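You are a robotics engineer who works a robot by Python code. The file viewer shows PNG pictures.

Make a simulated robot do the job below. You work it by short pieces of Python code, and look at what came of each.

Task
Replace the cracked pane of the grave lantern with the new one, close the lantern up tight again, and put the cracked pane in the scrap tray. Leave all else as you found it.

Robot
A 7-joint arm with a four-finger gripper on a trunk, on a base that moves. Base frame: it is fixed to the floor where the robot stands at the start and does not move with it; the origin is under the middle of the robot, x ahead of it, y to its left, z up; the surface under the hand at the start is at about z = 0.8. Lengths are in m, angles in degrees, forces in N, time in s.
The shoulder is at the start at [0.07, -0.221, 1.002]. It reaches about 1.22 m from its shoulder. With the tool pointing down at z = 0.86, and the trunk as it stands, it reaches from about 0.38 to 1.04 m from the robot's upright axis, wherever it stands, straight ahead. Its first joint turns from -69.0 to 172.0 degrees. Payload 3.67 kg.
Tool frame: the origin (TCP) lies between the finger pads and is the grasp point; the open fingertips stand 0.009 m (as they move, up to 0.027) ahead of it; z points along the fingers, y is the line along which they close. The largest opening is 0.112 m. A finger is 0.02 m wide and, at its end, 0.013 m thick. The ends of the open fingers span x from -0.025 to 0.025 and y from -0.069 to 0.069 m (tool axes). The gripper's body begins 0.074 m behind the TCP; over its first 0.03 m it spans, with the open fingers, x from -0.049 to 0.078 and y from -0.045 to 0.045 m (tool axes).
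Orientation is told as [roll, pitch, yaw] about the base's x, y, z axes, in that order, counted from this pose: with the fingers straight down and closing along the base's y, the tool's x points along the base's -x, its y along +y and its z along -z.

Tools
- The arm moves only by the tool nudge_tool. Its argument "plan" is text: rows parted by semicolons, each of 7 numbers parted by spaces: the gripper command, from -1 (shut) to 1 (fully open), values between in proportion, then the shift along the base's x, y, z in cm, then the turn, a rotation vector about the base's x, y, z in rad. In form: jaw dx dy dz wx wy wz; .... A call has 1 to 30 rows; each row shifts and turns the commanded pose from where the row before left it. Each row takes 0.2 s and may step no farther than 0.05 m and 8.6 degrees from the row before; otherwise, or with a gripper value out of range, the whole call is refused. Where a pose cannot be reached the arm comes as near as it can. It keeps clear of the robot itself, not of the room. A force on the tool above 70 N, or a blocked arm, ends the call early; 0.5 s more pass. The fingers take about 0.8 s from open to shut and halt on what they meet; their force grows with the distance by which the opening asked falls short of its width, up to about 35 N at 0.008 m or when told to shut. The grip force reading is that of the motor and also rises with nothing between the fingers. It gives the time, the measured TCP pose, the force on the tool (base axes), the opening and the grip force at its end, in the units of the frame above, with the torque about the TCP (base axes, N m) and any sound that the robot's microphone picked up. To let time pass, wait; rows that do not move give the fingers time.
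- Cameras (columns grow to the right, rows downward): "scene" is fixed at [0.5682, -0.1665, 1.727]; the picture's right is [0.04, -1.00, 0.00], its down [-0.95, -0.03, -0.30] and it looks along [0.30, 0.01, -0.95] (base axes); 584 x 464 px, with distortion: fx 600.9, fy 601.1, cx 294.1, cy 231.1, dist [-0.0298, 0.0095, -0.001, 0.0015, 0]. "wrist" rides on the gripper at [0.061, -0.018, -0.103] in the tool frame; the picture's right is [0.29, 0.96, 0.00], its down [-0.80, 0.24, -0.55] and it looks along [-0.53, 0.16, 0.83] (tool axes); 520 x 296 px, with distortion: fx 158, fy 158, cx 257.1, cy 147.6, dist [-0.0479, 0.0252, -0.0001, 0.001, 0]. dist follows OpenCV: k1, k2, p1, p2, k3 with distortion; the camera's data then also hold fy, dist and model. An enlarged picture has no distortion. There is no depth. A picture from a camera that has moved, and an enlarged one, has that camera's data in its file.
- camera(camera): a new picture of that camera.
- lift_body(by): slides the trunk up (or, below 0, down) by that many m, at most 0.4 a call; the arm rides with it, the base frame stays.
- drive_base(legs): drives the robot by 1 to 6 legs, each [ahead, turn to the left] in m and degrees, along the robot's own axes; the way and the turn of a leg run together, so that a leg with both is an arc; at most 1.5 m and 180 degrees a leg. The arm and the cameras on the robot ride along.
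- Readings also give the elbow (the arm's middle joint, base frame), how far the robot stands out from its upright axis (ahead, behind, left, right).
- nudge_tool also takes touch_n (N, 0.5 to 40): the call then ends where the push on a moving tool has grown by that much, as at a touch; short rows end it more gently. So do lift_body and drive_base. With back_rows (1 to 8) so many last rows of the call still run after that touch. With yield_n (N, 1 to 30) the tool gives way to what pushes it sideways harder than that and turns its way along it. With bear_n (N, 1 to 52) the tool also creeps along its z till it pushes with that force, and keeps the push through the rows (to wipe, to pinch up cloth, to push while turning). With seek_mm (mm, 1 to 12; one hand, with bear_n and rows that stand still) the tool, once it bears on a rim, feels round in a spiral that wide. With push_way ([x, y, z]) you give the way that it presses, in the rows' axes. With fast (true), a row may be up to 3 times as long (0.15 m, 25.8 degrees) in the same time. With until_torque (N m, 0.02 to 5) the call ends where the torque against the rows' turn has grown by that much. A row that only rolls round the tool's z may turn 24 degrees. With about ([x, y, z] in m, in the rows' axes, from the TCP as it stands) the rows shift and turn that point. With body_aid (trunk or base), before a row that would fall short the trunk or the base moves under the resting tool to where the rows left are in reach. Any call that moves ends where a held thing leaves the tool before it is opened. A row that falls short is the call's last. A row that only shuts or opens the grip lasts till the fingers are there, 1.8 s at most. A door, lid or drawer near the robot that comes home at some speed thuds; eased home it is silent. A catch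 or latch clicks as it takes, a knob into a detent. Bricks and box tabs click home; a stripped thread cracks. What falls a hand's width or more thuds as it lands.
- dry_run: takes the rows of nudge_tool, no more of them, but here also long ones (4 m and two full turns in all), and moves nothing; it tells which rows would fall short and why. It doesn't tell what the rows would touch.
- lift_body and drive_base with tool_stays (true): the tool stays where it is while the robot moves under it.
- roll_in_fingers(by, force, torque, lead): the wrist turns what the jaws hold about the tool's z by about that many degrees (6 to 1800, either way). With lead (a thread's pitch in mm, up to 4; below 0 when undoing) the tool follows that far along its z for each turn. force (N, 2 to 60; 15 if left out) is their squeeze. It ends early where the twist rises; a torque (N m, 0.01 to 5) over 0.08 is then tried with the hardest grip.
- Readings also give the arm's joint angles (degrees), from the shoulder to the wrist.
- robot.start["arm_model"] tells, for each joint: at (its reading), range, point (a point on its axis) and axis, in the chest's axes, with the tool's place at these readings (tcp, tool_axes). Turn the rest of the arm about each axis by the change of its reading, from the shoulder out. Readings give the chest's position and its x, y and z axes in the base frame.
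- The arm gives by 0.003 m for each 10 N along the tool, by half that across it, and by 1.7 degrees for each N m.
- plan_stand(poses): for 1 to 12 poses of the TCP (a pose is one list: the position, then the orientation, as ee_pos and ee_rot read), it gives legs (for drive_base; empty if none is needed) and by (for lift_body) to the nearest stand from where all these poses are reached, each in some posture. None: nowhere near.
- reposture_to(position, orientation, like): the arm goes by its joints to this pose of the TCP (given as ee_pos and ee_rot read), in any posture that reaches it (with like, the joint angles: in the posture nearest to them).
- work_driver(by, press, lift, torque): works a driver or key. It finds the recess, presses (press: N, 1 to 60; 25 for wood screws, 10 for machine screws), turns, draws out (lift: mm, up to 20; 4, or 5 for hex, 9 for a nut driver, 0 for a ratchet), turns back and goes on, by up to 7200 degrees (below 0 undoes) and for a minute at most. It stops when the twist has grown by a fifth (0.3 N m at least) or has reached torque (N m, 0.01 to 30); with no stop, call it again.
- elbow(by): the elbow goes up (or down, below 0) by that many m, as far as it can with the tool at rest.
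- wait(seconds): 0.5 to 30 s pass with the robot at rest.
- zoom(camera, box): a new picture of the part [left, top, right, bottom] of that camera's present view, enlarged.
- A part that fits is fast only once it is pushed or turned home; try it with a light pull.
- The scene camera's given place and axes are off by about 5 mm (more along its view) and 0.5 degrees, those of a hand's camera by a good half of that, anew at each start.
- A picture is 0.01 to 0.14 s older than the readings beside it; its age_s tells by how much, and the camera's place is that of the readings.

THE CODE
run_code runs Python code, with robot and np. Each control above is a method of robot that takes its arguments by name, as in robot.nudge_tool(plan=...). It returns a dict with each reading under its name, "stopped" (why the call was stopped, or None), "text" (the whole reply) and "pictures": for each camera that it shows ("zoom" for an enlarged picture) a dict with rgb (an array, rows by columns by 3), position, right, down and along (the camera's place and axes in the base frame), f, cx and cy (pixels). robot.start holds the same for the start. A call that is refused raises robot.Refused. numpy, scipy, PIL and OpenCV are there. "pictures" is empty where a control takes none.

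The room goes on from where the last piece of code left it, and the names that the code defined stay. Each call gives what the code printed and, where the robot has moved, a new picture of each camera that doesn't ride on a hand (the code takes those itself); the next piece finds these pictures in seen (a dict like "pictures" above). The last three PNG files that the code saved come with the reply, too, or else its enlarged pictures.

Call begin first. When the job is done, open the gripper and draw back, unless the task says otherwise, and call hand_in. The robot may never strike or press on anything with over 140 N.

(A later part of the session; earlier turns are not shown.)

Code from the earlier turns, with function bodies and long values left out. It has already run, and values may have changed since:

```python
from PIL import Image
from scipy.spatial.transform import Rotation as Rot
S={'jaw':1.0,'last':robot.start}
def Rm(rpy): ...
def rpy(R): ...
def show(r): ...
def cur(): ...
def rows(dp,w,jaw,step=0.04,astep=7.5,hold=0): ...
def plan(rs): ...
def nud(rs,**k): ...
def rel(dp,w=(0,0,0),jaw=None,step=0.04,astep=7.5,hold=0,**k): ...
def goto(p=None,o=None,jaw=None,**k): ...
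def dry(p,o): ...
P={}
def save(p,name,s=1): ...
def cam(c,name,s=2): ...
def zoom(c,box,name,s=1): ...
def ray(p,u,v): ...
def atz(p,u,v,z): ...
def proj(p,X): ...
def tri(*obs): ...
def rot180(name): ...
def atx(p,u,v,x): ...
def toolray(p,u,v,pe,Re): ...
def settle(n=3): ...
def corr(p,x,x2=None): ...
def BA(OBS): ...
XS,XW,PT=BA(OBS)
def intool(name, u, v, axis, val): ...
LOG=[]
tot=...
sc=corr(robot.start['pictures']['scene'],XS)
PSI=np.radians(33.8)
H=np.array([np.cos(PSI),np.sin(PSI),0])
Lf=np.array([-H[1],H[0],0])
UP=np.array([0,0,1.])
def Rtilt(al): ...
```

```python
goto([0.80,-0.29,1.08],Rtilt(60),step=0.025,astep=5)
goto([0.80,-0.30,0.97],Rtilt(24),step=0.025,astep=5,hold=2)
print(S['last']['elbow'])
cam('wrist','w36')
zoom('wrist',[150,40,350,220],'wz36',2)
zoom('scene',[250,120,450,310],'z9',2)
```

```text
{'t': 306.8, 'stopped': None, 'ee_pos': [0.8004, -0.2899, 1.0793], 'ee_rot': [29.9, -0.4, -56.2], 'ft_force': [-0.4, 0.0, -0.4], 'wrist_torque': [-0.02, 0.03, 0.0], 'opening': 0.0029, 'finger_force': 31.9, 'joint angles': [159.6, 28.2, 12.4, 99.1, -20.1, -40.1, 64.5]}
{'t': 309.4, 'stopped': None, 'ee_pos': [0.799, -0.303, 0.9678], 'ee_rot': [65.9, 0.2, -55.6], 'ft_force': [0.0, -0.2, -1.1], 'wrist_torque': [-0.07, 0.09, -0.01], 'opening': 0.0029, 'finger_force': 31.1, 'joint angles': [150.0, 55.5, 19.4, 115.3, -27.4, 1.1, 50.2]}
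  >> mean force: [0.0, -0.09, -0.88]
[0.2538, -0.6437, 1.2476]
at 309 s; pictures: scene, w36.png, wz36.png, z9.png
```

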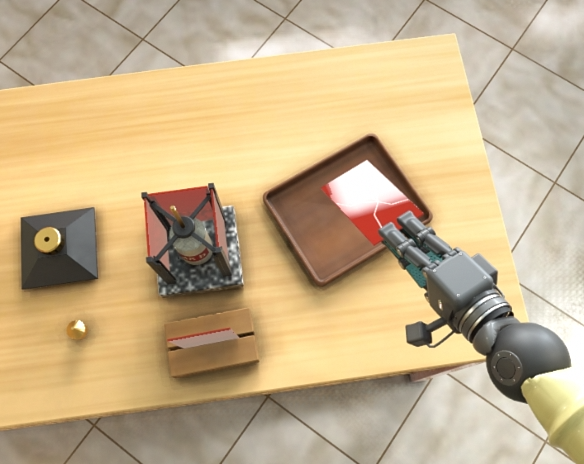

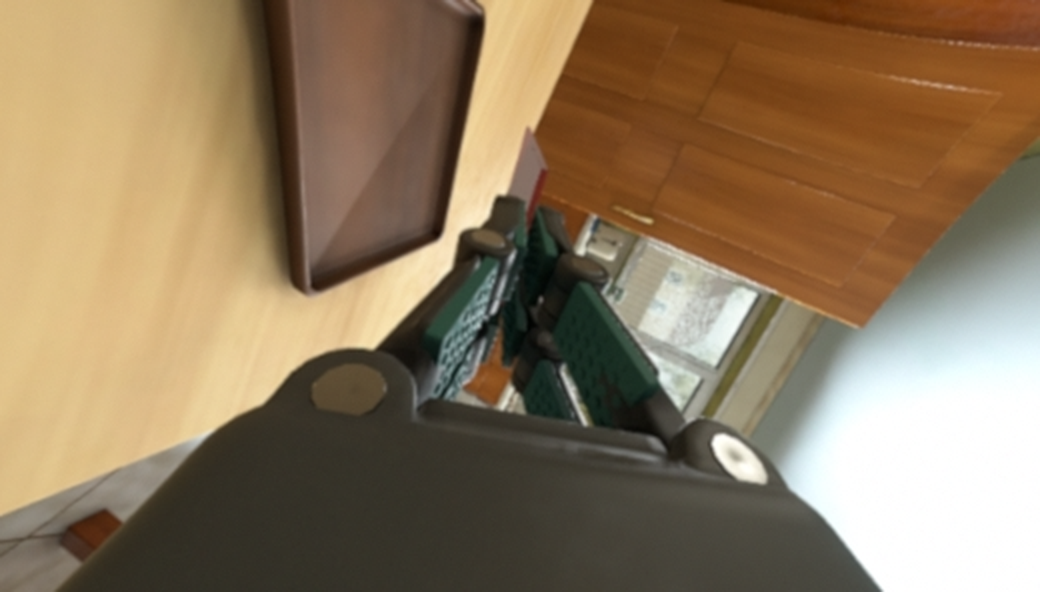

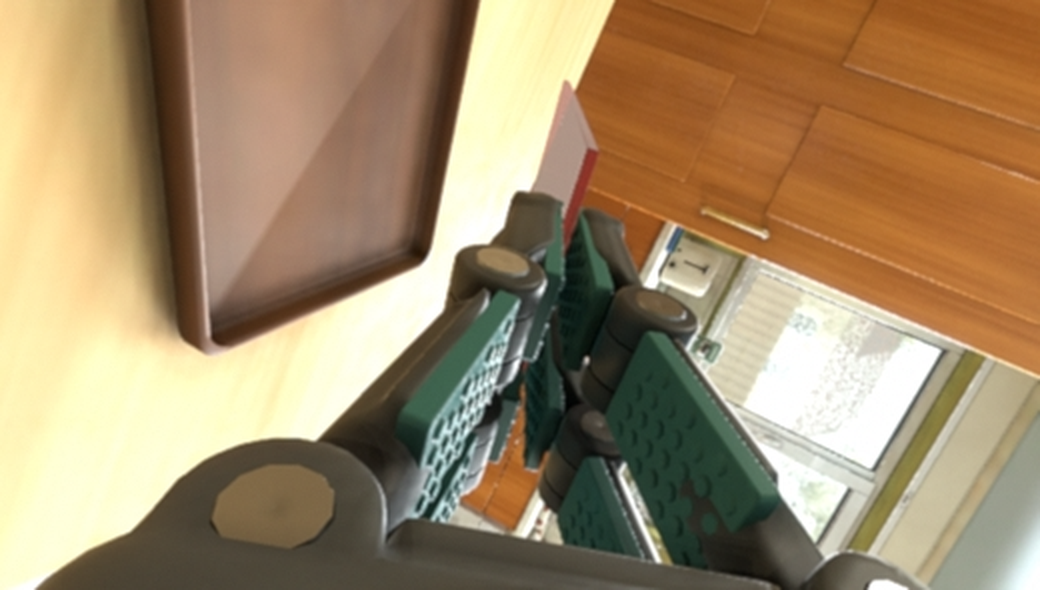

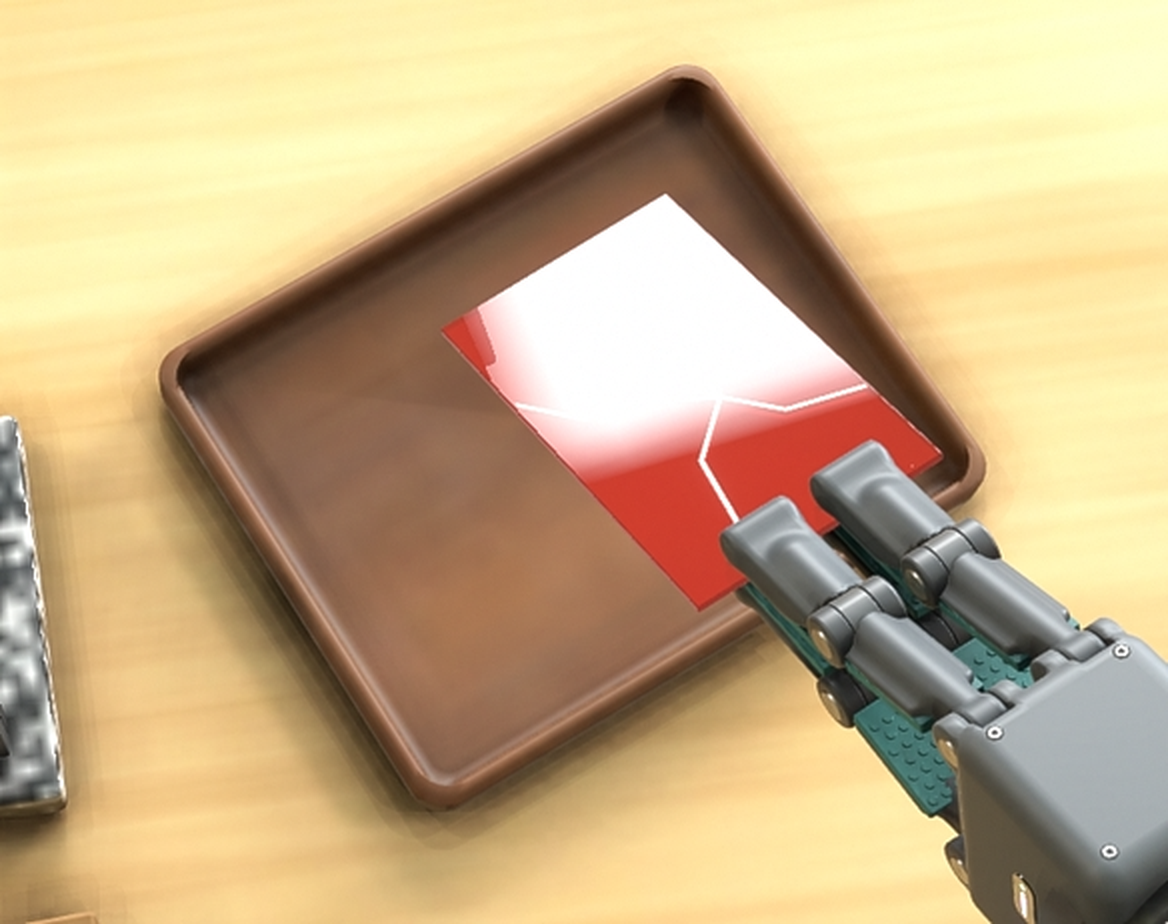

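```python
z9=corr(P['z9'],XS); w36=corr(P['wz36'],XW)
print('rim near-right',tri((z9,978/2,472/2),(w36,210/2,345/2)))
print('rim far-right',tri((z9,690/2,72/2),(w36,424/2,260/2)))
pe,Re=cur()
def onplane(p,u,v,p0,n):
    o,d=ray(p,(u-.5)/2,(v-.5)/2); return o+d*((p0-o)@n)/(d@n)
for u,v in [(442,330),(666,194),(941,458),(699,608)]:
    X=onplane(z9,u,v,pe+Re[:,1]*0.0015,Re[:,1]); print('pane',X,Re.T@(X-pe))
for zr in [0.82,0.83]:
  for n,(u,v) in dict(far_out=(430,207),far_in=(436,222),near_out=(640,695),near_in=(628,674),left_out=(270,577),left_in=(287,566),right_out=(840,253),right_in=(825,264)).items():
    X=atz(z9,u/2,v/2,zr); print(zr,n,round(X@H,4),round(X@Lf,4))
for n,(u,v) in dict(far_floor=(455,262)).items():
    X=atz(z9,u/2,v/2,0.803); print(n,round(X@H,4),round(X@Lf,4))
```

```text
rim near-right (array([ 0.8807, -0.3709,  0.8166]), [1.4, 1.4])
rim far-right (array([ 1.0236, -0.279 ,  0.8156]), [0.4, 0.4])
pane [ 0.8889 -0.1922  0.9084] [0.0405 0.0015 0.1492]
pane [ 0.9358 -0.2596  0.9078] [-0.0417  0.0015  0.1498]
pane [ 0.8337 -0.3292  0.9631] [-0.0412  0.0015  0.0145]
pane [ 0.7883 -0.262   0.9632] [0.0398 0.0015 0.015 ]
0.82 far_out 0.6988 -0.6965
0.82 far_in 0.6931 -0.6953
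0.82 near_out 0.52 -0.6621
0.82 near_in 0.5278 -0.6627
0.82 left_out 0.6163 -0.5822
0.82 left_in 0.6166 -0.5889
0.82 right_out 0.6117 -0.8042
0.82 right_in 0.6111 -0.7977
0.83 far_out 0.6952 -0.6938
0.83 far_in 0.6896 -0.6926
0.83 near_out 0.5184 -0.6598
0.83 near_in 0.5262 -0.6604
0.83 left_out 0.6137 -0.5808
0.83 left_in 0.6139 -0.5874
0.83 right_out 0.6091 -0.8004
0.83 right_in 0.6085 -0.7939
far_floor 0.683 -0.6973
at 309 s; pictures: none, as the robot has not moved
```

```python
al=20; Rt=Rtilt(al)
far=H*0.677+Lf*(-0.693)+UP*0.805
tcp=far-Rt[:,2]*0.148
print(tcp)
goto(tcp+[0,0,0.06],Rt,step=0.02,astep=4)
goto(tcp+[0,0,0.018],Rt,step=0.01,touch_n=3)
zoom('scene',[250,120,450,310],'z10',2)
rel([0,0,-0.026],step=0.0015,touch_n=1.8)
rel([0,0,0],hold=2)
zoom('wrist',[150,40,350,220],'wz37',2)
zoom('scene',[250,120,450,310],'z11',2)
```

```text
[ 0.8325 -0.2766  0.8556]
{'t': 311.3, 'stopped': None, 'ee_pos': [0.8329, -0.2755, 0.9164], 'ee_rot': [69.8, 0.1, -56.0], 'ft_force': [0.5, -0.5, -1.0], 'wrist_torque': [-0.02, 0.06, 0.03], 'opening': 0.0029, 'finger_force': 31.4, 'joint angles': [136.4, 55.5, 28.4, 113.0, -34.1, 8.9, 53.0]}
{'t': 313.4, 'stopped': None, 'ee_pos': [0.832, -0.2758, 0.8753], 'ee_rot': [70.1, -0.2, -56.5], 'ft_force': [0.4, -0.7, -1.5], 'wrist_torque': [-0.06, 0.03, 0.04], 'opening': 0.0029, 'finger_force': 31.7, 'joint angles': [131.3, 56.5, 30.1, 113.1, -36.1, 12.1, 51.8]}
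{'t': 317.0, 'stopped': "stopped in row 16: the force on the tool changed by as much as was asked; the commanded pose now lies on the row's line, as far along as the tool got", 'ee_pos': [0.8323, -0.2754, 0.8552], 'ee_rot': [70.2, -0.1, -56.7], 'ft_force': [0.6, -0.6, 0.2], 'wrist_torque': [0.03, 0.0, -0.02], 'opening': 0.0029, 'finger_force': 31.8, 'joint angles': [128.4, 56.9, 31.5, 112.8, -37.2, 13.1, 51.6]}
{'t': 317.7, 'stopped': None, 'ee_pos': [0.8324, -0.2755, 0.8552], 'ee_rot': [70.3, 0.0, -56.6], 'ft_force': [0.0, 0.7, -1.0], 'wrist_torque': [0.04, 0.01, 0.01], 'opening': 0.0029, 'finger_force': 31.2, 'joint angles': [128.4, 57.0, 31.6, 112.8, -37.3, 13.0, 51.6]}
  >> mean force: [0.43, 0.07, -0.45]
at 318 s; pictures: scene, z10.png, wz37.png, z11.png
```

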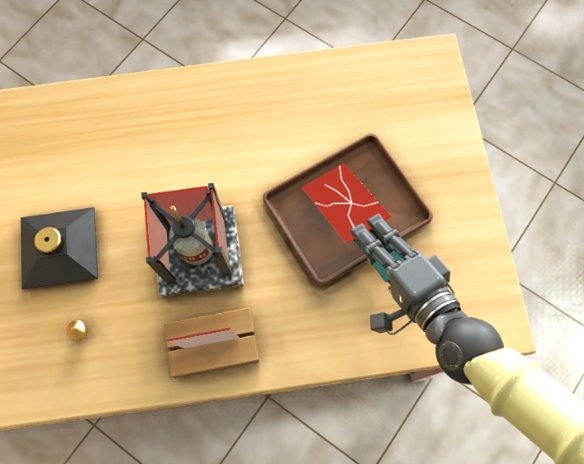

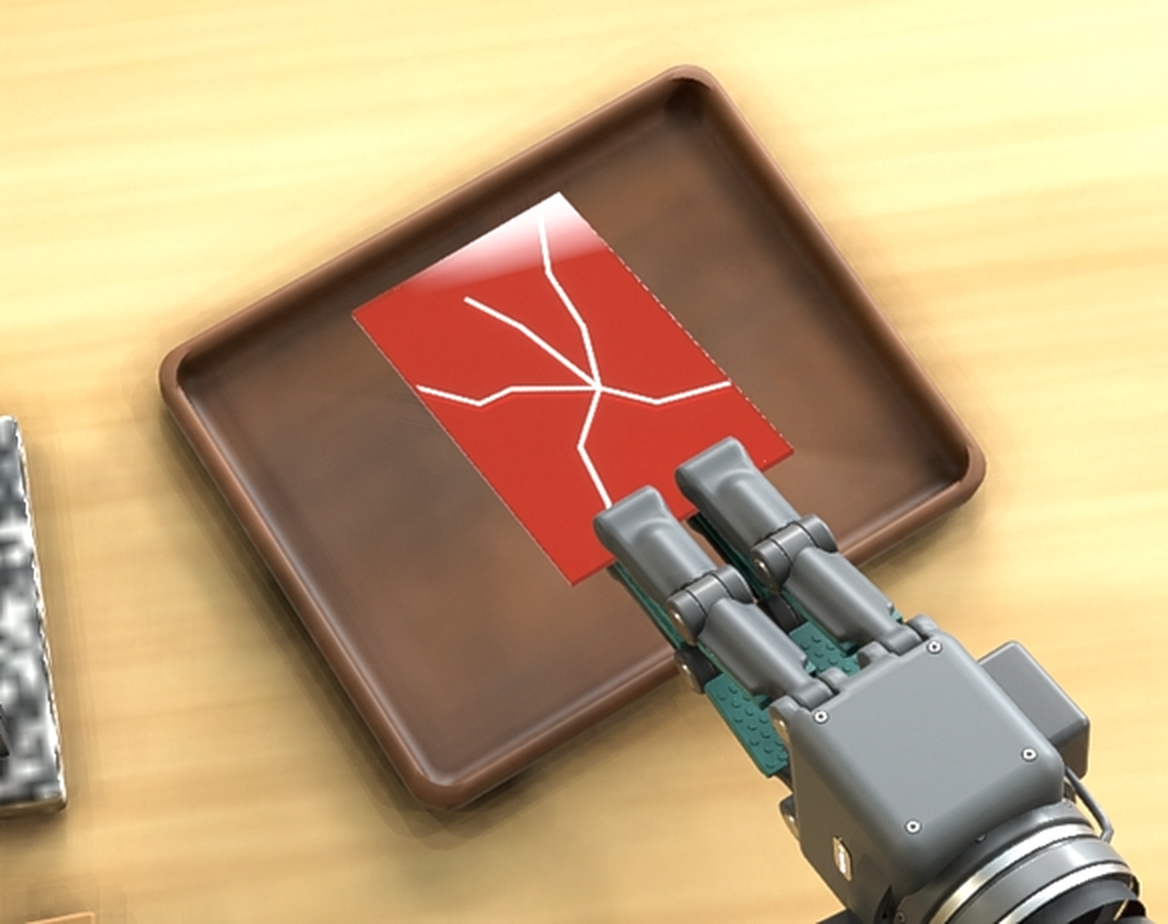

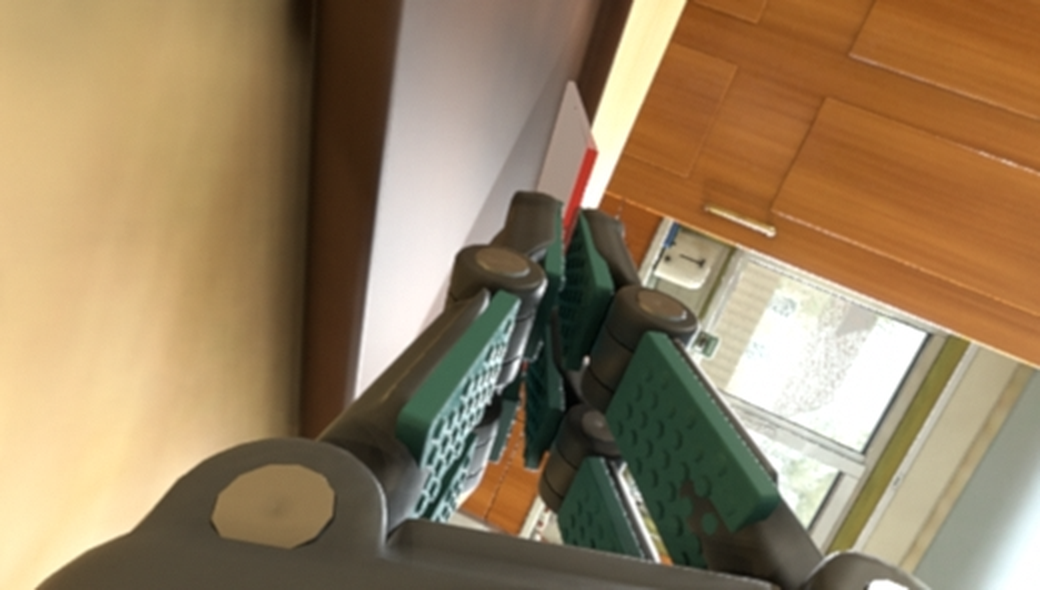

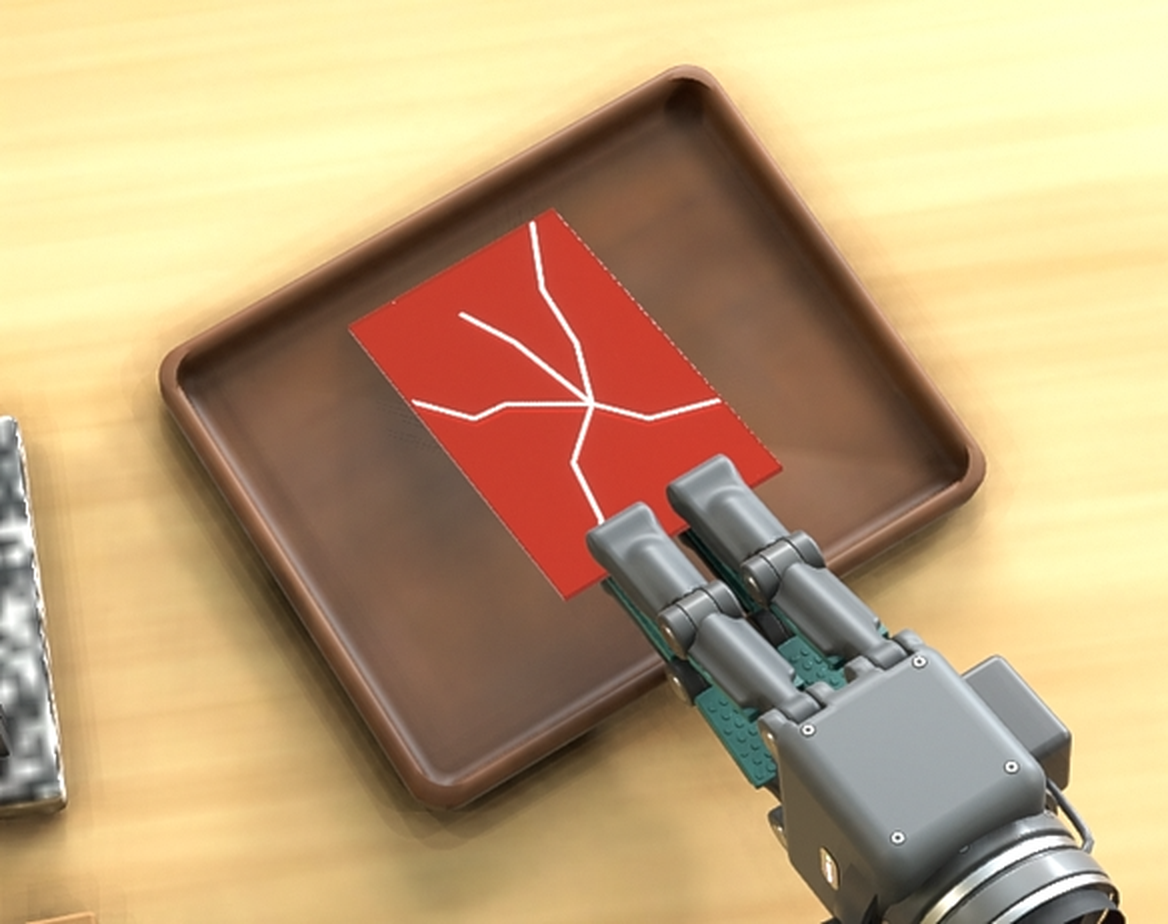

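```python
def jw(w): return w/0.056-1
pe,Re=cur()
rel([0,0,0],jaw=jw(0.008),hold=2)
for w_ in [0.014,0.020,0.027]:
    rel(Re[:,1]*0.002,jaw=jw(w_),hold=1)
zoom('wrist',[170,60,330,220],'wz38',2)
pe,Re=cur()
ab=Re@np.array([0,-0.0135,0.014])
rel([0,0,0],Lf*np.radians(30),astep=2,about=list(ab),touch_n=4)
zoom('wrist',[170,60,330,220],'wz39',2)
zoom('scene',[250,120,450,310],'z12',2)
```

```text
{'t': 318.5, 'stopped': None, 'ee_pos': [0.834, -0.2759, 0.8558], 'ee_rot': [70.3, 0.0, -56.6], 'ft_force': [-0.1, 0.3, -1.0], 'wrist_torque': [-0.02, 0.0, -0.01], 'opening': 0.0077, 'finger_force': 0.2, 'joint angles': [128.2, 57.1, 31.7, 112.7, -37.4, 12.9, 51.6]}
  >> mean force: [0.07, 0.28, -0.21]
{'t': 319.0, 'stopped': None, 'ee_pos': [0.833, -0.2751, 0.8585], 'ee_rot': [70.3, 0.0, -56.6], 'ft_force': [0.6, 0.0, 0.1], 'wrist_torque': [0.01, -0.01, 0.01], 'opening': 0.0137, 'finger_force': 0.1, 'joint angles': [128.5, 57.0, 31.6, 112.7, -37.2, 12.8, 51.6]}
{'t': 319.5, 'stopped': None, 'ee_pos': [0.8341, -0.2746, 0.8605], 'ee_rot': [70.2, 0.1, -56.6], 'ft_force': [0.1, 0.8, -1.4], 'wrist_torque': [-0.01, 0.0, -0.01], 'opening': 0.02, 'finger_force': 0.3, 'joint angles': [128.7, 56.8, 31.6, 112.6, -37.0, 12.6, 51.7]}
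{'t': 320.1, 'stopped': None, 'ee_pos': [0.8346, -0.2748, 0.8627], 'ee_rot': [70.2, 0.1, -56.6], 'ft_force': [-0.1, -0.3, -1.8], 'wrist_torque': [0.0, -0.02, -0.02], 'opening': 0.027, 'finger_force': 0.4, 'joint angles': [129.0, 56.7, 31.5, 112.6, -36.8, 12.5, 51.7]}
{'t': 324.2, 'stopped': None, 'ee_pos': [0.8424, -0.2693, 0.8623], 'ee_rot': [40.4, -0.1, -56.3], 'ft_force': [-0.8, 0.7, -0.1], 'wrist_torque': [0.0, -0.01, -0.02], 'opening': 0.027, 'finger_force': 0.1, 'joint angles': [141.7, 32.5, 14.1, 105.3, -21.8, -9.9, 59.0]}
at 324 s; pictures: scene, wz38.png, wz39.png, z12.png
```

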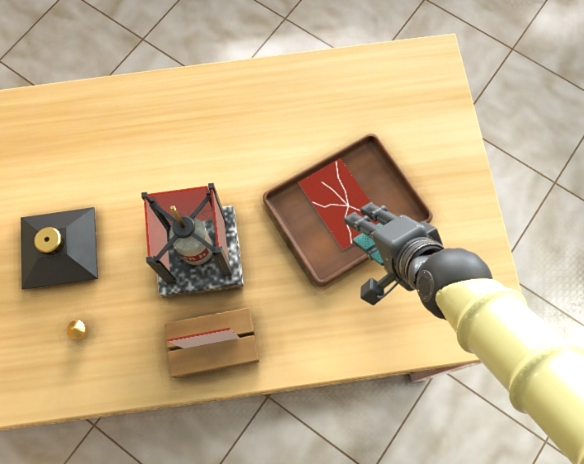

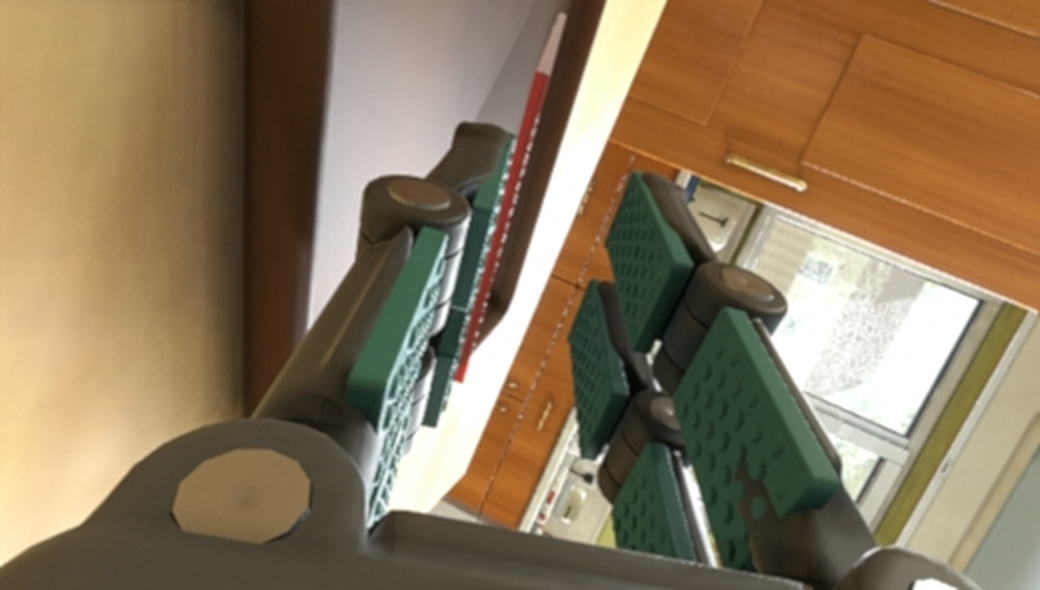

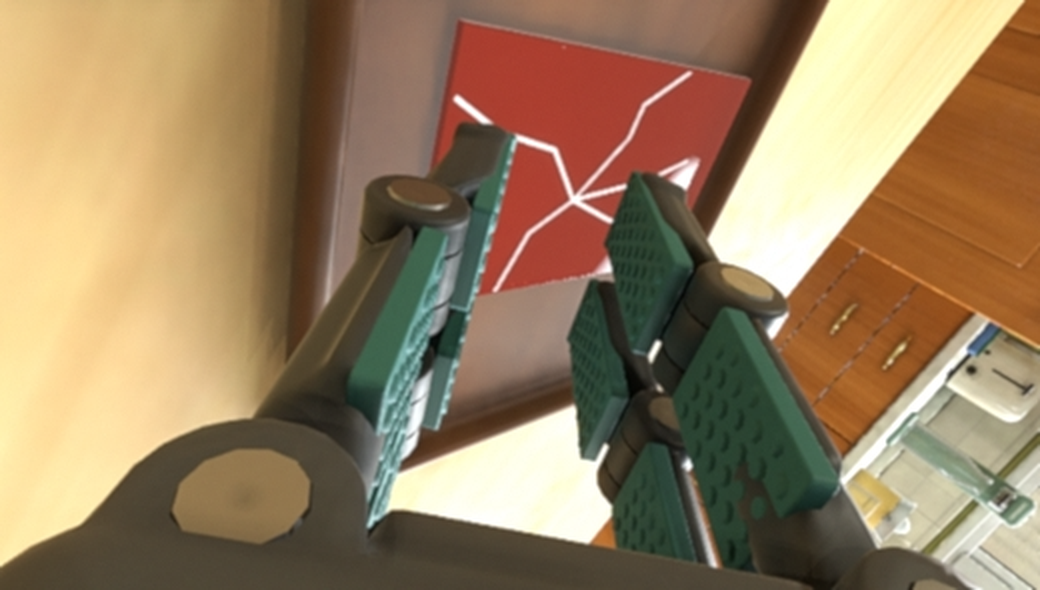

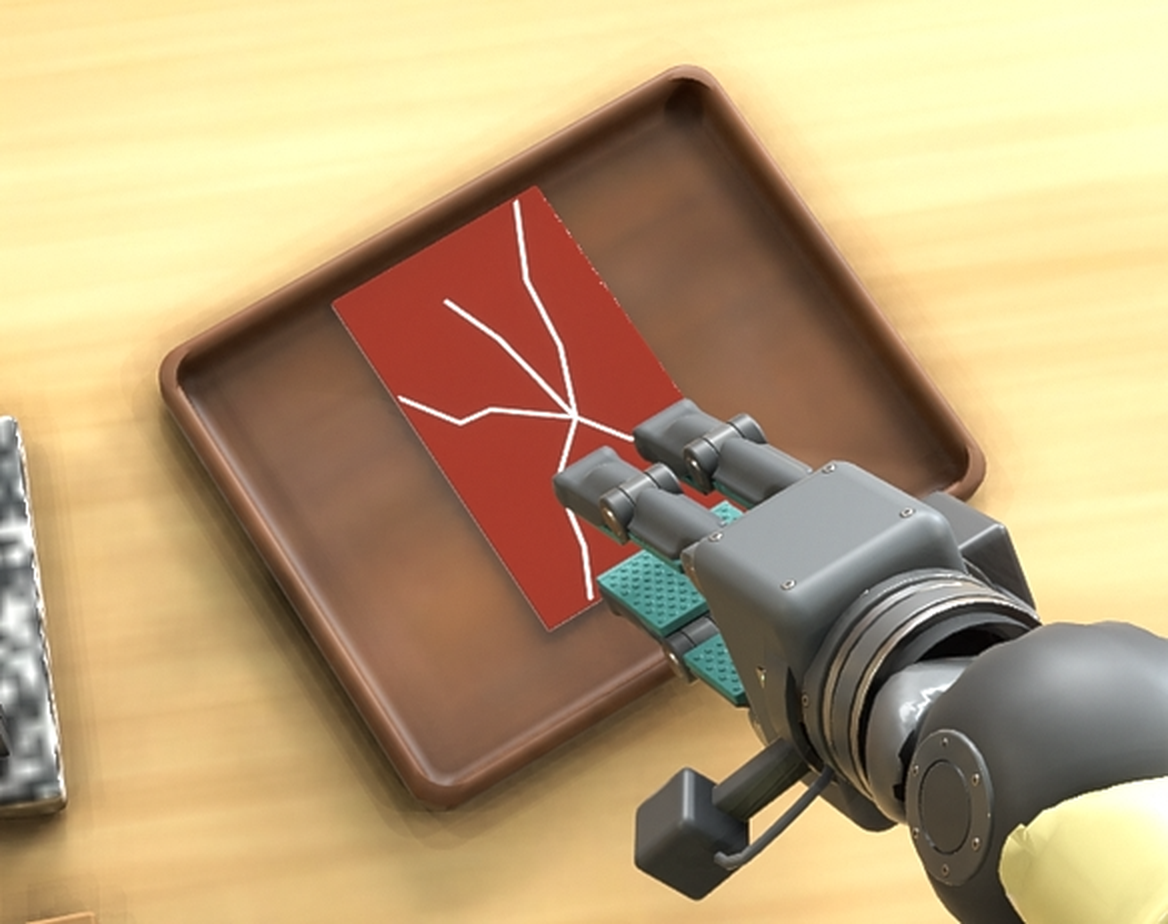

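```python
rel([0,0,0.05],step=0.02)
goto([0.76,-0.25,1.06],[0,0,12.7-90],step=0.03,astep=5)
goto([0.6652,-0.0377,1.06],[0,0,12.7-90],jaw=-0.7,step=0.03)
goto([0.6652,-0.0377,1.0],[0,0,12.7-90],step=0.02)
settle(3)
zoom('wrist',[190,40,330,180],'wz40',2)
zoom('wrist',[215,50,305,140],'wz40b',2)
```

```text
{'t': 326.0, 'stopped': None, 'ee_pos': [0.8418, -0.2677, 0.9129], 'ee_rot': [40.3, -0.1, -56.5], 'ft_force': [0.4, -0.2, -0.2], 'wrist_torque': [0.01, 0.03, -0.01], 'opening': 0.027, 'finger_force': 0.0, 'joint angles': [146.0, 31.9, 13.8, 104.8, -20.3, -14.0, 59.4]}
{'t': 328.5, 'stopped': None, 'ee_pos': [0.7592, -0.2499, 1.0608], 'ee_rot': [0.3, -0.2, -77.4], 'ft_force': [0.9, -0.2, -0.1], 'wrist_torque': [-0.01, 0.02, -0.04], 'opening': 0.027, 'finger_force': 0.1, 'joint angles': [156.2, 7.4, 4.7, 92.8, -9.9, -63.8, 83.2]}
{'t': 330.6, 'stopped': None, 'ee_pos': [0.6654, -0.0406, 1.0591], 'ee_rot': [0.0, 0.1, -77.0], 'ft_force': [0.5, 0.5, 0.2], 'wrist_torque': [0.01, -0.01, -0.01], 'opening': 0.0174, 'finger_force': 0.0, 'joint angles': [163.4, -4.1, 16.9, 102.7, -1.1, -60.3, 95.0]}
{'t': 331.6, 'stopped': None, 'ee_pos': [0.6647, -0.0361, 1.0012], 'ee_rot': [-0.3, 0.1, -77.6], 'ft_force': [0.2, -1.3, 0.0], 'wrist_torque': [0.02, -0.04, 0.05], 'opening': 0.0174, 'finger_force': 0.2, 'joint angles': [160.3, -5.3, 16.8, 105.8, -0.8, -54.1, 95.6]}
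avg [ 0.6656 -0.0354  1.0009] [-0.3, 0.1, -77.6]
at 334 s; pictures: scene, wz40.png, wz40b.png
```

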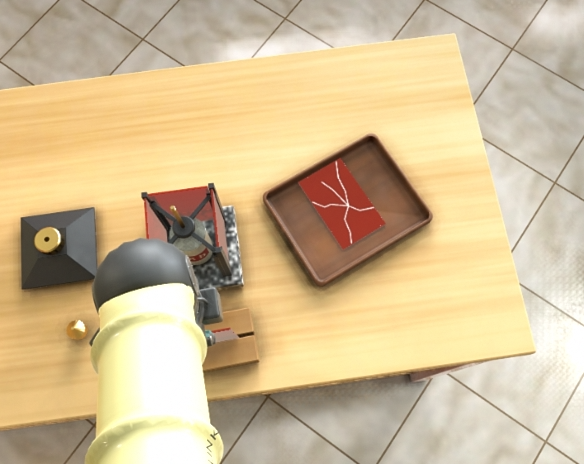

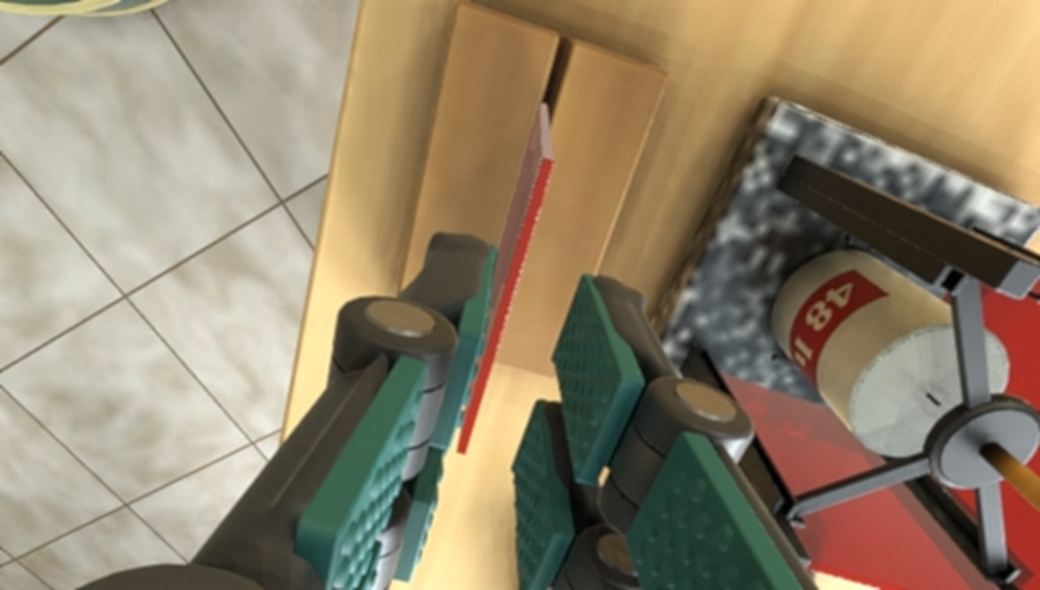

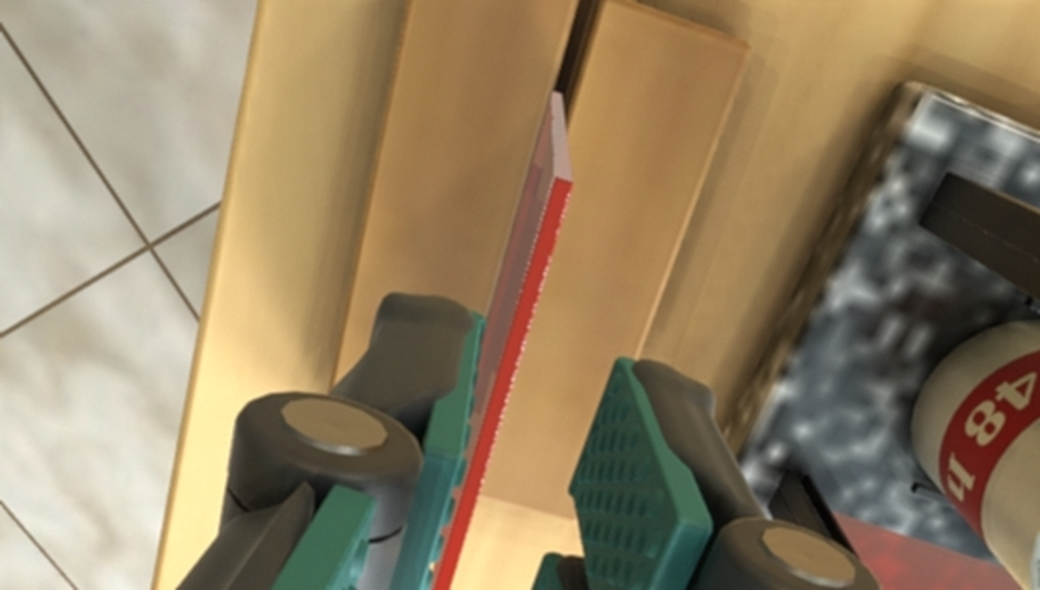

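```python
pe,Re=cur()
h=pe[2]-0.9484
a1=intool('wz40',547,160,2,h); a2=intool('wz40',462,452,2,h); print(a1,a2,np.linalg.norm(a1-a2),(a1+a2)/2)
print(intool('wz40b',562,181,2,h))
# block top: triangulate from earlier views
def ctri(obs): return tri(*[(corr(P[k],XW if k[0]=='w' else XS),(u-.5)/2,(v-.5)/2) for k,(u,v) in obs.items()])
print('pane at slot, -y side',ctri(dict(z8=(852,438),wz27=(302,290),wz28=(286,311),wz31=(718,232))))
print('pane at slot, +y side',ctri(dict(z8=(296,543),wz27=(313,108),wz28=(297,110),wz31=(651,396),wz40=(544,104))))
print('block corner far +y',ctri(dict(z8=(98,296),wz27=(408,72),wz28=(403,72),wz40=(666,73))))
print(PT['N1'],PT['N2'])
```

```text
[ 0.0382 -0.0013  0.0525] [-0.0429 -0.      0.0525] 0.0811107708439269 [-0.0023 -0.0006  0.0525]
[ 0.0381 -0.0012  0.0525]
pane at slot, -y side (array([ 0.6786, -0.0777,  0.8281]), [1.0, 1.3, 2.3, 1.4])
pane at slot, +y side (array([0.6603, 0.0036, 0.8282]), [0.9, 0.4, 0.9, 0.7, 0.5])
block corner far +y (array([0.695 , 0.0354, 0.8277]), [0.4, 1.3, 1.1, 1.4])
[0.6562 0.0022 0.9486] [ 0.6742 -0.0775  0.9481]
at 334 s; pictures: none, as the robot has not moved
```

```python
dp=Re@np.array([-0.0018,0.0037,0]); 
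rel(dp,Rot.from_matrix(Rm([0,0,-77.2])@Re.T).as_rotvec(),jaw=jw(0.024),hold=1)
rel([0,0,0.9612-pe[2]],step=0.004,touch_n=2.5)
rel([0,0,0],hold=2)
zoom('wrist',[190,40,330,180],'wz41',2)
for w_ in [0.016,0.011,0.0065]:
    rel([0,0,0],jaw=jw(w_),hold=2)
zoom('wrist',[215,50,305,140],'wz42',2)
```

```text
{'t': 334.3, 'stopped': None, 'ee_pos': [0.6697, -0.0364, 1.0], 'ee_rot': [0.2, 0.2, -77.1], 'ft_force': [-0.1, 0.2, 0.8], 'wrist_torque': [0.0, 0.02, 0.02], 'opening': 0.0239, 'finger_force': 0.0, 'joint angles': [160.0, -4.9, 17.0, 105.5, -1.6, -53.7, 95.6]}
{'t': 336.8, 'stopped': None, 'ee_pos': [0.6688, -0.0373, 0.9613], 'ee_rot': [0.2, 0.2, -77.1], 'ft_force': [-0.2, -0.1, -0.1], 'wrist_torque': [0.01, 0.01, 0.0], 'opening': 0.0239, 'finger_force': 0.0, 'joint angles': [157.7, -5.8, 16.5, 107.5, -1.3, -49.4, 95.4]}
{'t': 337.4, 'stopped': None, 'ee_pos': [0.669, -0.0373, 0.9614], 'ee_rot': [0.2, 0.2, -77.1], 'ft_force': [0.4, -0.1, 0.4], 'wrist_torque': [0.03, 0.01, -0.05], 'opening': 0.0239, 'finger_force': 0.2, 'joint angles': [157.7, -5.8, 16.5, 107.5, -1.3, -49.4, 95.4]}
  >> mean force: [-0.04, 0.05, 0.41]
{'t': 338.4, 'stopped': None, 'ee_pos': [0.6691, -0.0375, 0.9612], 'ee_rot': [0.2, 0.2, -77.1], 'ft_force': [0.1, 0.4, 0.4], 'wrist_torque': [-0.01, 0.0, -0.01], 'opening': 0.0163, 'finger_force': 0.1, 'joint angles': [157.7, -5.8, 16.5, 107.4, -1.3, -49.4, 95.4]}
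  >> mean force: [-0.09, 0.37, 0.17]
{'t': 339.4, 'stopped': None, 'ee_pos': [0.6693, -0.0376, 0.961], 'ee_rot': [0.2, 0.2, -77.1], 'ft_force': [0.7, 0.6, 0.0], 'wrist_torque': [0.02, 0.04, -0.01], 'opening': 0.0114, 'finger_force': 0.0, 'joint angles': [157.7, -5.7, 16.5, 107.4, -1.3, -49.4, 95.3]}
  >> mean force: [-0.04, -0.03, 0.02]
{'t': 340.4, 'stopped': None, 'ee_pos': [0.6702, -0.0371, 0.9605], 'ee_rot': [0.2, 0.2, -77.1], 'ft_force': [0.8, -0.4, 0.2], 'wrist_torque': [-0.01, -0.02, -0.05], 'opening': 0.0064, 'finger_force': 0.0, 'joint angles': [157.7, -5.8, 16.5, 107.4, -1.3, -49.4, 95.3]}
  >> mean force: [0.1, 0.19, -0.1]
at 340 s; pictures: scene, wz41.png, wz42.png
```

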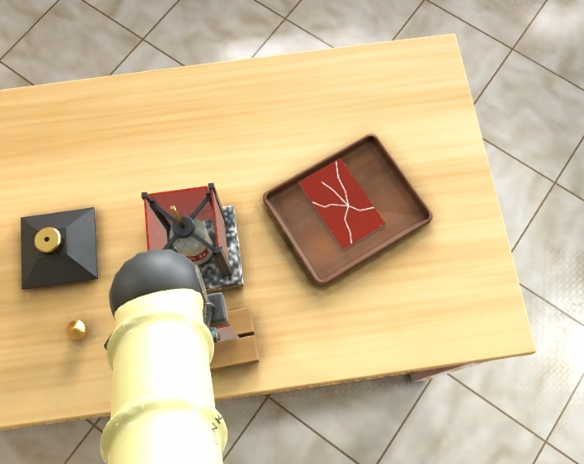

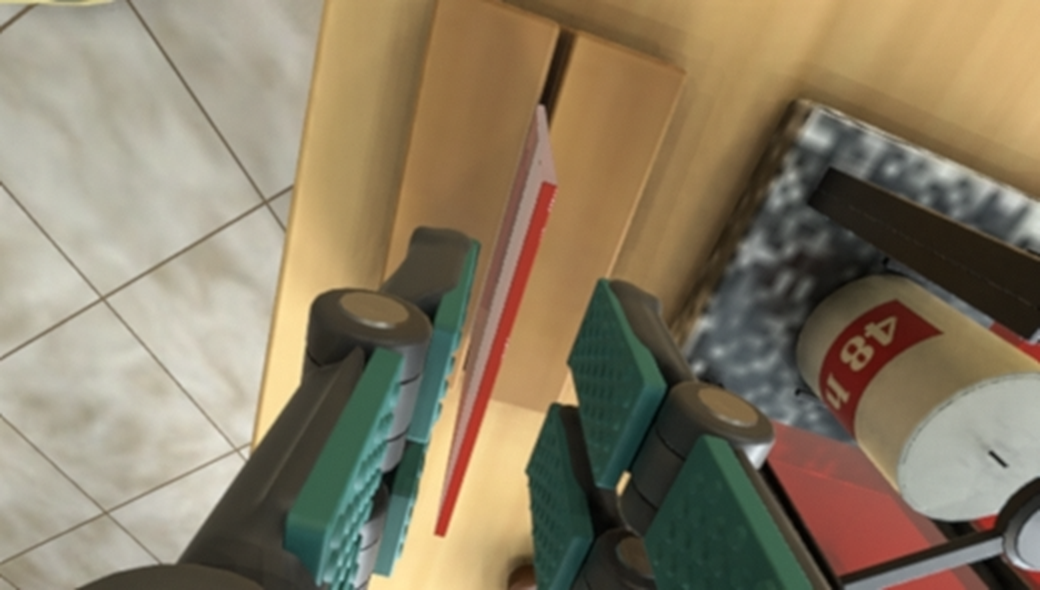

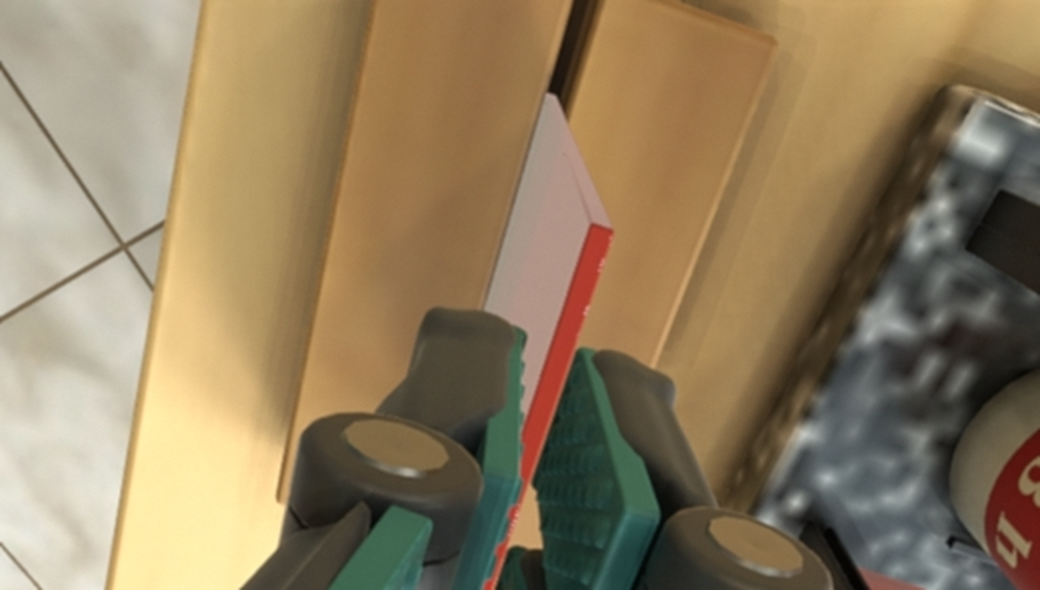

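```python
rel([0,0,0],jaw=-1,hold=5)
r=rel([0,0,0.03],step=0.003,touch_n=4)
rel([0,0,0],hold=2)
zoom('wrist',[215,50,305,140],'wz43',2)
if not r['stopped']:
    goto([0.67,-0.037,1.14],step=0.02)
    goto([0.7675,-0.0103,1.14],[-0.1,-0.3,-79.9],step=0.015,astep=2)
    settle(3)
    zoom('wrist',[215,50,305,140],'wz44',2)
```

```text
{'t': 342.0, 'stopped': None, 'ee_pos': [0.6703, -0.0373, 0.9603], 'ee_rot': [0.2, 0.3, -77.1], 'ft_force': [-0.8, -0.4, -1.4], 'wrist_torque': [-0.04, 0.04, -0.02], 'opening': 0.0033, 'finger_force': 31.0, 'joint angles': [157.6, -5.7, 16.5, 107.4, -1.3, -49.4, 95.3]}
  >> mean force: [-0.33, -0.1, 0.01]
{'t': 344.4, 'stopped': None, 'ee_pos': [0.6688, -0.038, 0.9912], 'ee_rot': [0.2, 0.3, -77.1], 'ft_force': [-0.2, 0.4, -0.8], 'wrist_torque': [0.0, -0.01, 0.0], 'opening': 0.0033, 'finger_force': 31.3, 'joint angles': [159.5, -5.1, 16.8, 106.1, -1.4, -52.6, 95.5]}
{'t': 345.1, 'stopped': None, 'ee_pos': [0.6689, -0.0381, 0.9912], 'ee_rot': [0.2, 0.3, -77.1], 'ft_force': [-0.1, 0.1, -0.9], 'wrist_torque': [0.0, 0.0, 0.0], 'opening': 0.0033, 'finger_force': 32.4, 'joint angles': [159.5, -5.1, 16.8, 106.1, -1.4, -52.6, 95.5]}
  >> mean force: [-0.1, 0.15, -0.73]
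{'t': 347.2, 'stopped': None, 'ee_pos': [0.6703, -0.0358, 1.1393], 'ee_rot': [0.2, 0.3, -77.1], 'ft_force': [0.5, -0.1, -0.7], 'wrist_torque': [0.02, -0.02, 0.03], 'opening': 0.0033, 'finger_force': 31.7, 'joint angles': [166.0, -3.5, 17.4, 96.1, -0.9, -69.2, 95.1]}
{'t': 349.1, 'stopped': None, 'ee_pos': [0.7666, -0.0118, 1.1413], 'ee_rot': [-0.3, -0.6, -79.6], 'ft_force': [0.4, 0.0, -1.4], 'wrist_torque': [0.05, -0.05, -0.01], 'opening': 0.0033, 'finger_force': 31.9, 'joint angles': [155.4, -6.9, 15.8, 80.0, -1.0, -74.9, 97.1]}
avg [ 0.7685 -0.0105  1.1402] [-0.3, -0.6, -79.6]
at 351 s; pictures: scene, wz43.png, wz44.png
```

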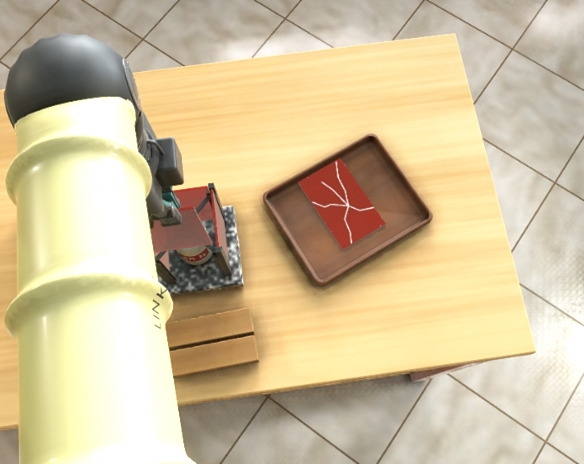

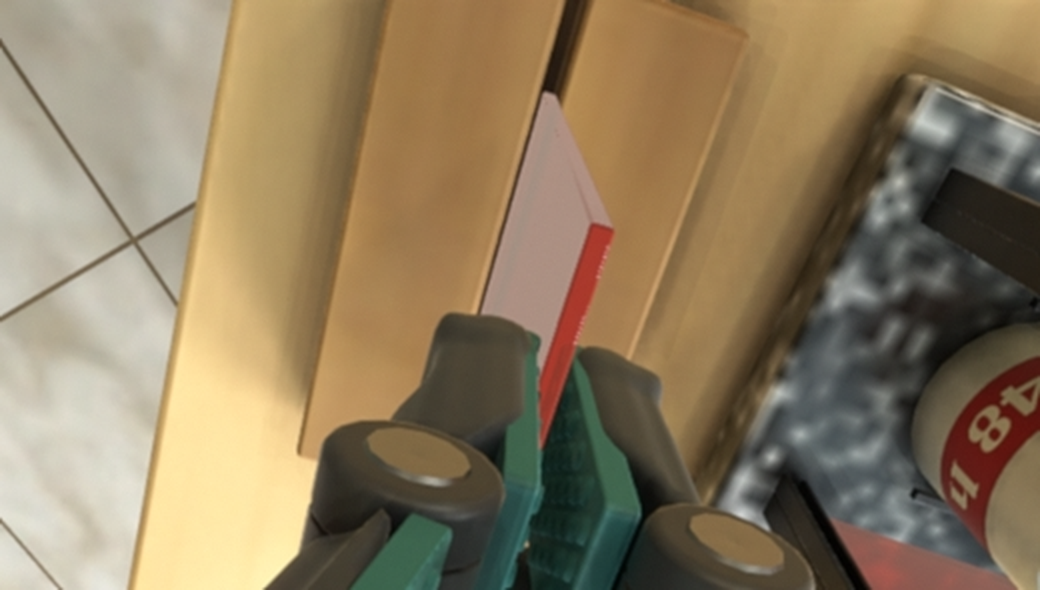

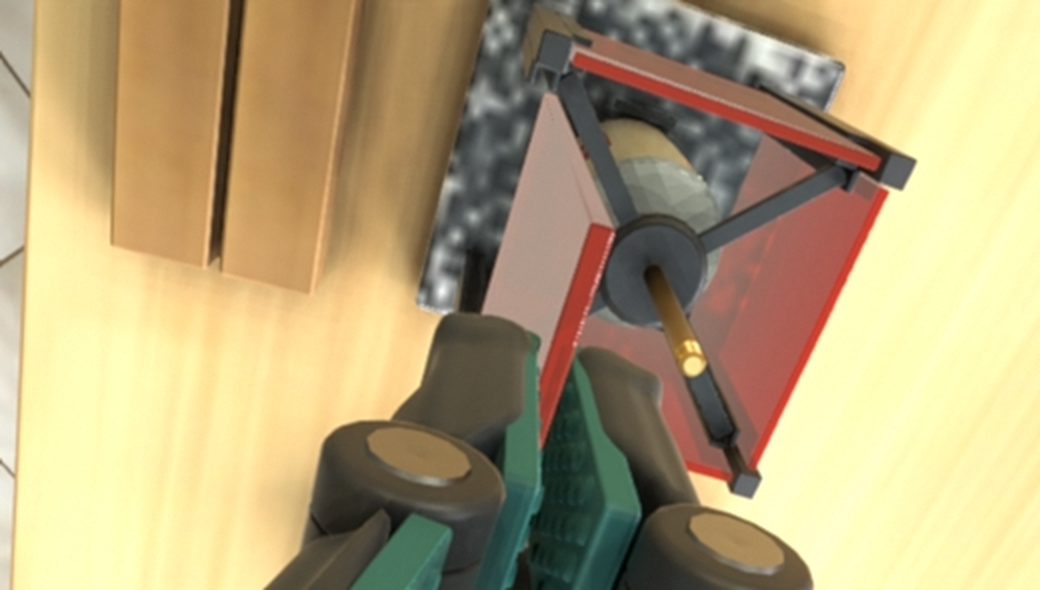

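```python
pe,Re=cur()
rel([0,0,0],Rot.from_matrix(Rm([0,0.2,-79.9])@Re.T).as_rotvec(),about=list(Re@np.array([0,0,0.148])),hold=1)
rel([0,0,1.1162-pe[2]],step=0.004,touch_n=2)
rel([0,0,0],hold=2)
zoom('wrist',[215,50,305,140],'wz45',2)
def side(names,box,out,s=4):
    ims=[Image.open(n+'.png').crop(box) for n in names]
    W=Image.new('RGB',(sum(i.width*s for i in ims),ims[0].height*s))
    for k,i in enumerate(ims): W.paste(i.resize((i.width*s,i.height*s),Image.BICUBIC),(k*i.width*s,0))
    W.save(out+'.png')
side(['up140','wz45'],(490,10,630,170),'cmp')
zoom('scene',[140,200,240,300],'z13',2)
```

```text
{'t': 351.9, 'stopped': None, 'ee_pos': [0.7686, -0.0135, 1.14], 'ee_rot': [-0.2, 0.0, -80.2], 'ft_force': [0.0, -0.6, 0.4], 'wrist_torque': [0.01, 0.0, -0.03], 'opening': 0.0033, 'finger_force': 31.8, 'joint angles': [155.3, -6.7, 15.6, 79.9, -0.6, -74.7, 97.3]}
{'t': 353.5, 'stopped': None, 'ee_pos': [0.769, -0.0126, 1.1172], 'ee_rot': [-0.2, 0.0, -80.2], 'ft_force': [-0.7, 0.1, -1.2], 'wrist_torque': [-0.01, 0.01, -0.05], 'opening': 0.0033, 'finger_force': 32.1, 'joint angles': [154.8, -7.0, 15.4, 82.0, -0.5, -72.1, 97.1]}
{'t': 354.2, 'stopped': None, 'ee_pos': [0.7691, -0.0125, 1.1175], 'ee_rot': [-0.2, 0.0, -80.2], 'ft_force': [0.1, 0.2, -0.6], 'wrist_torque': [0.0, 0.0, 0.0], 'opening': 0.0033, 'finger_force': 31.1, 'joint angles': [154.8, -7.0, 15.4, 82.0, -0.5, -72.1, 97.1]}
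  >> mean force: [0.26, 0.27, -1.0]
at 354 s; pictures: scene, wz45.png, cmp.png, z13.png
```

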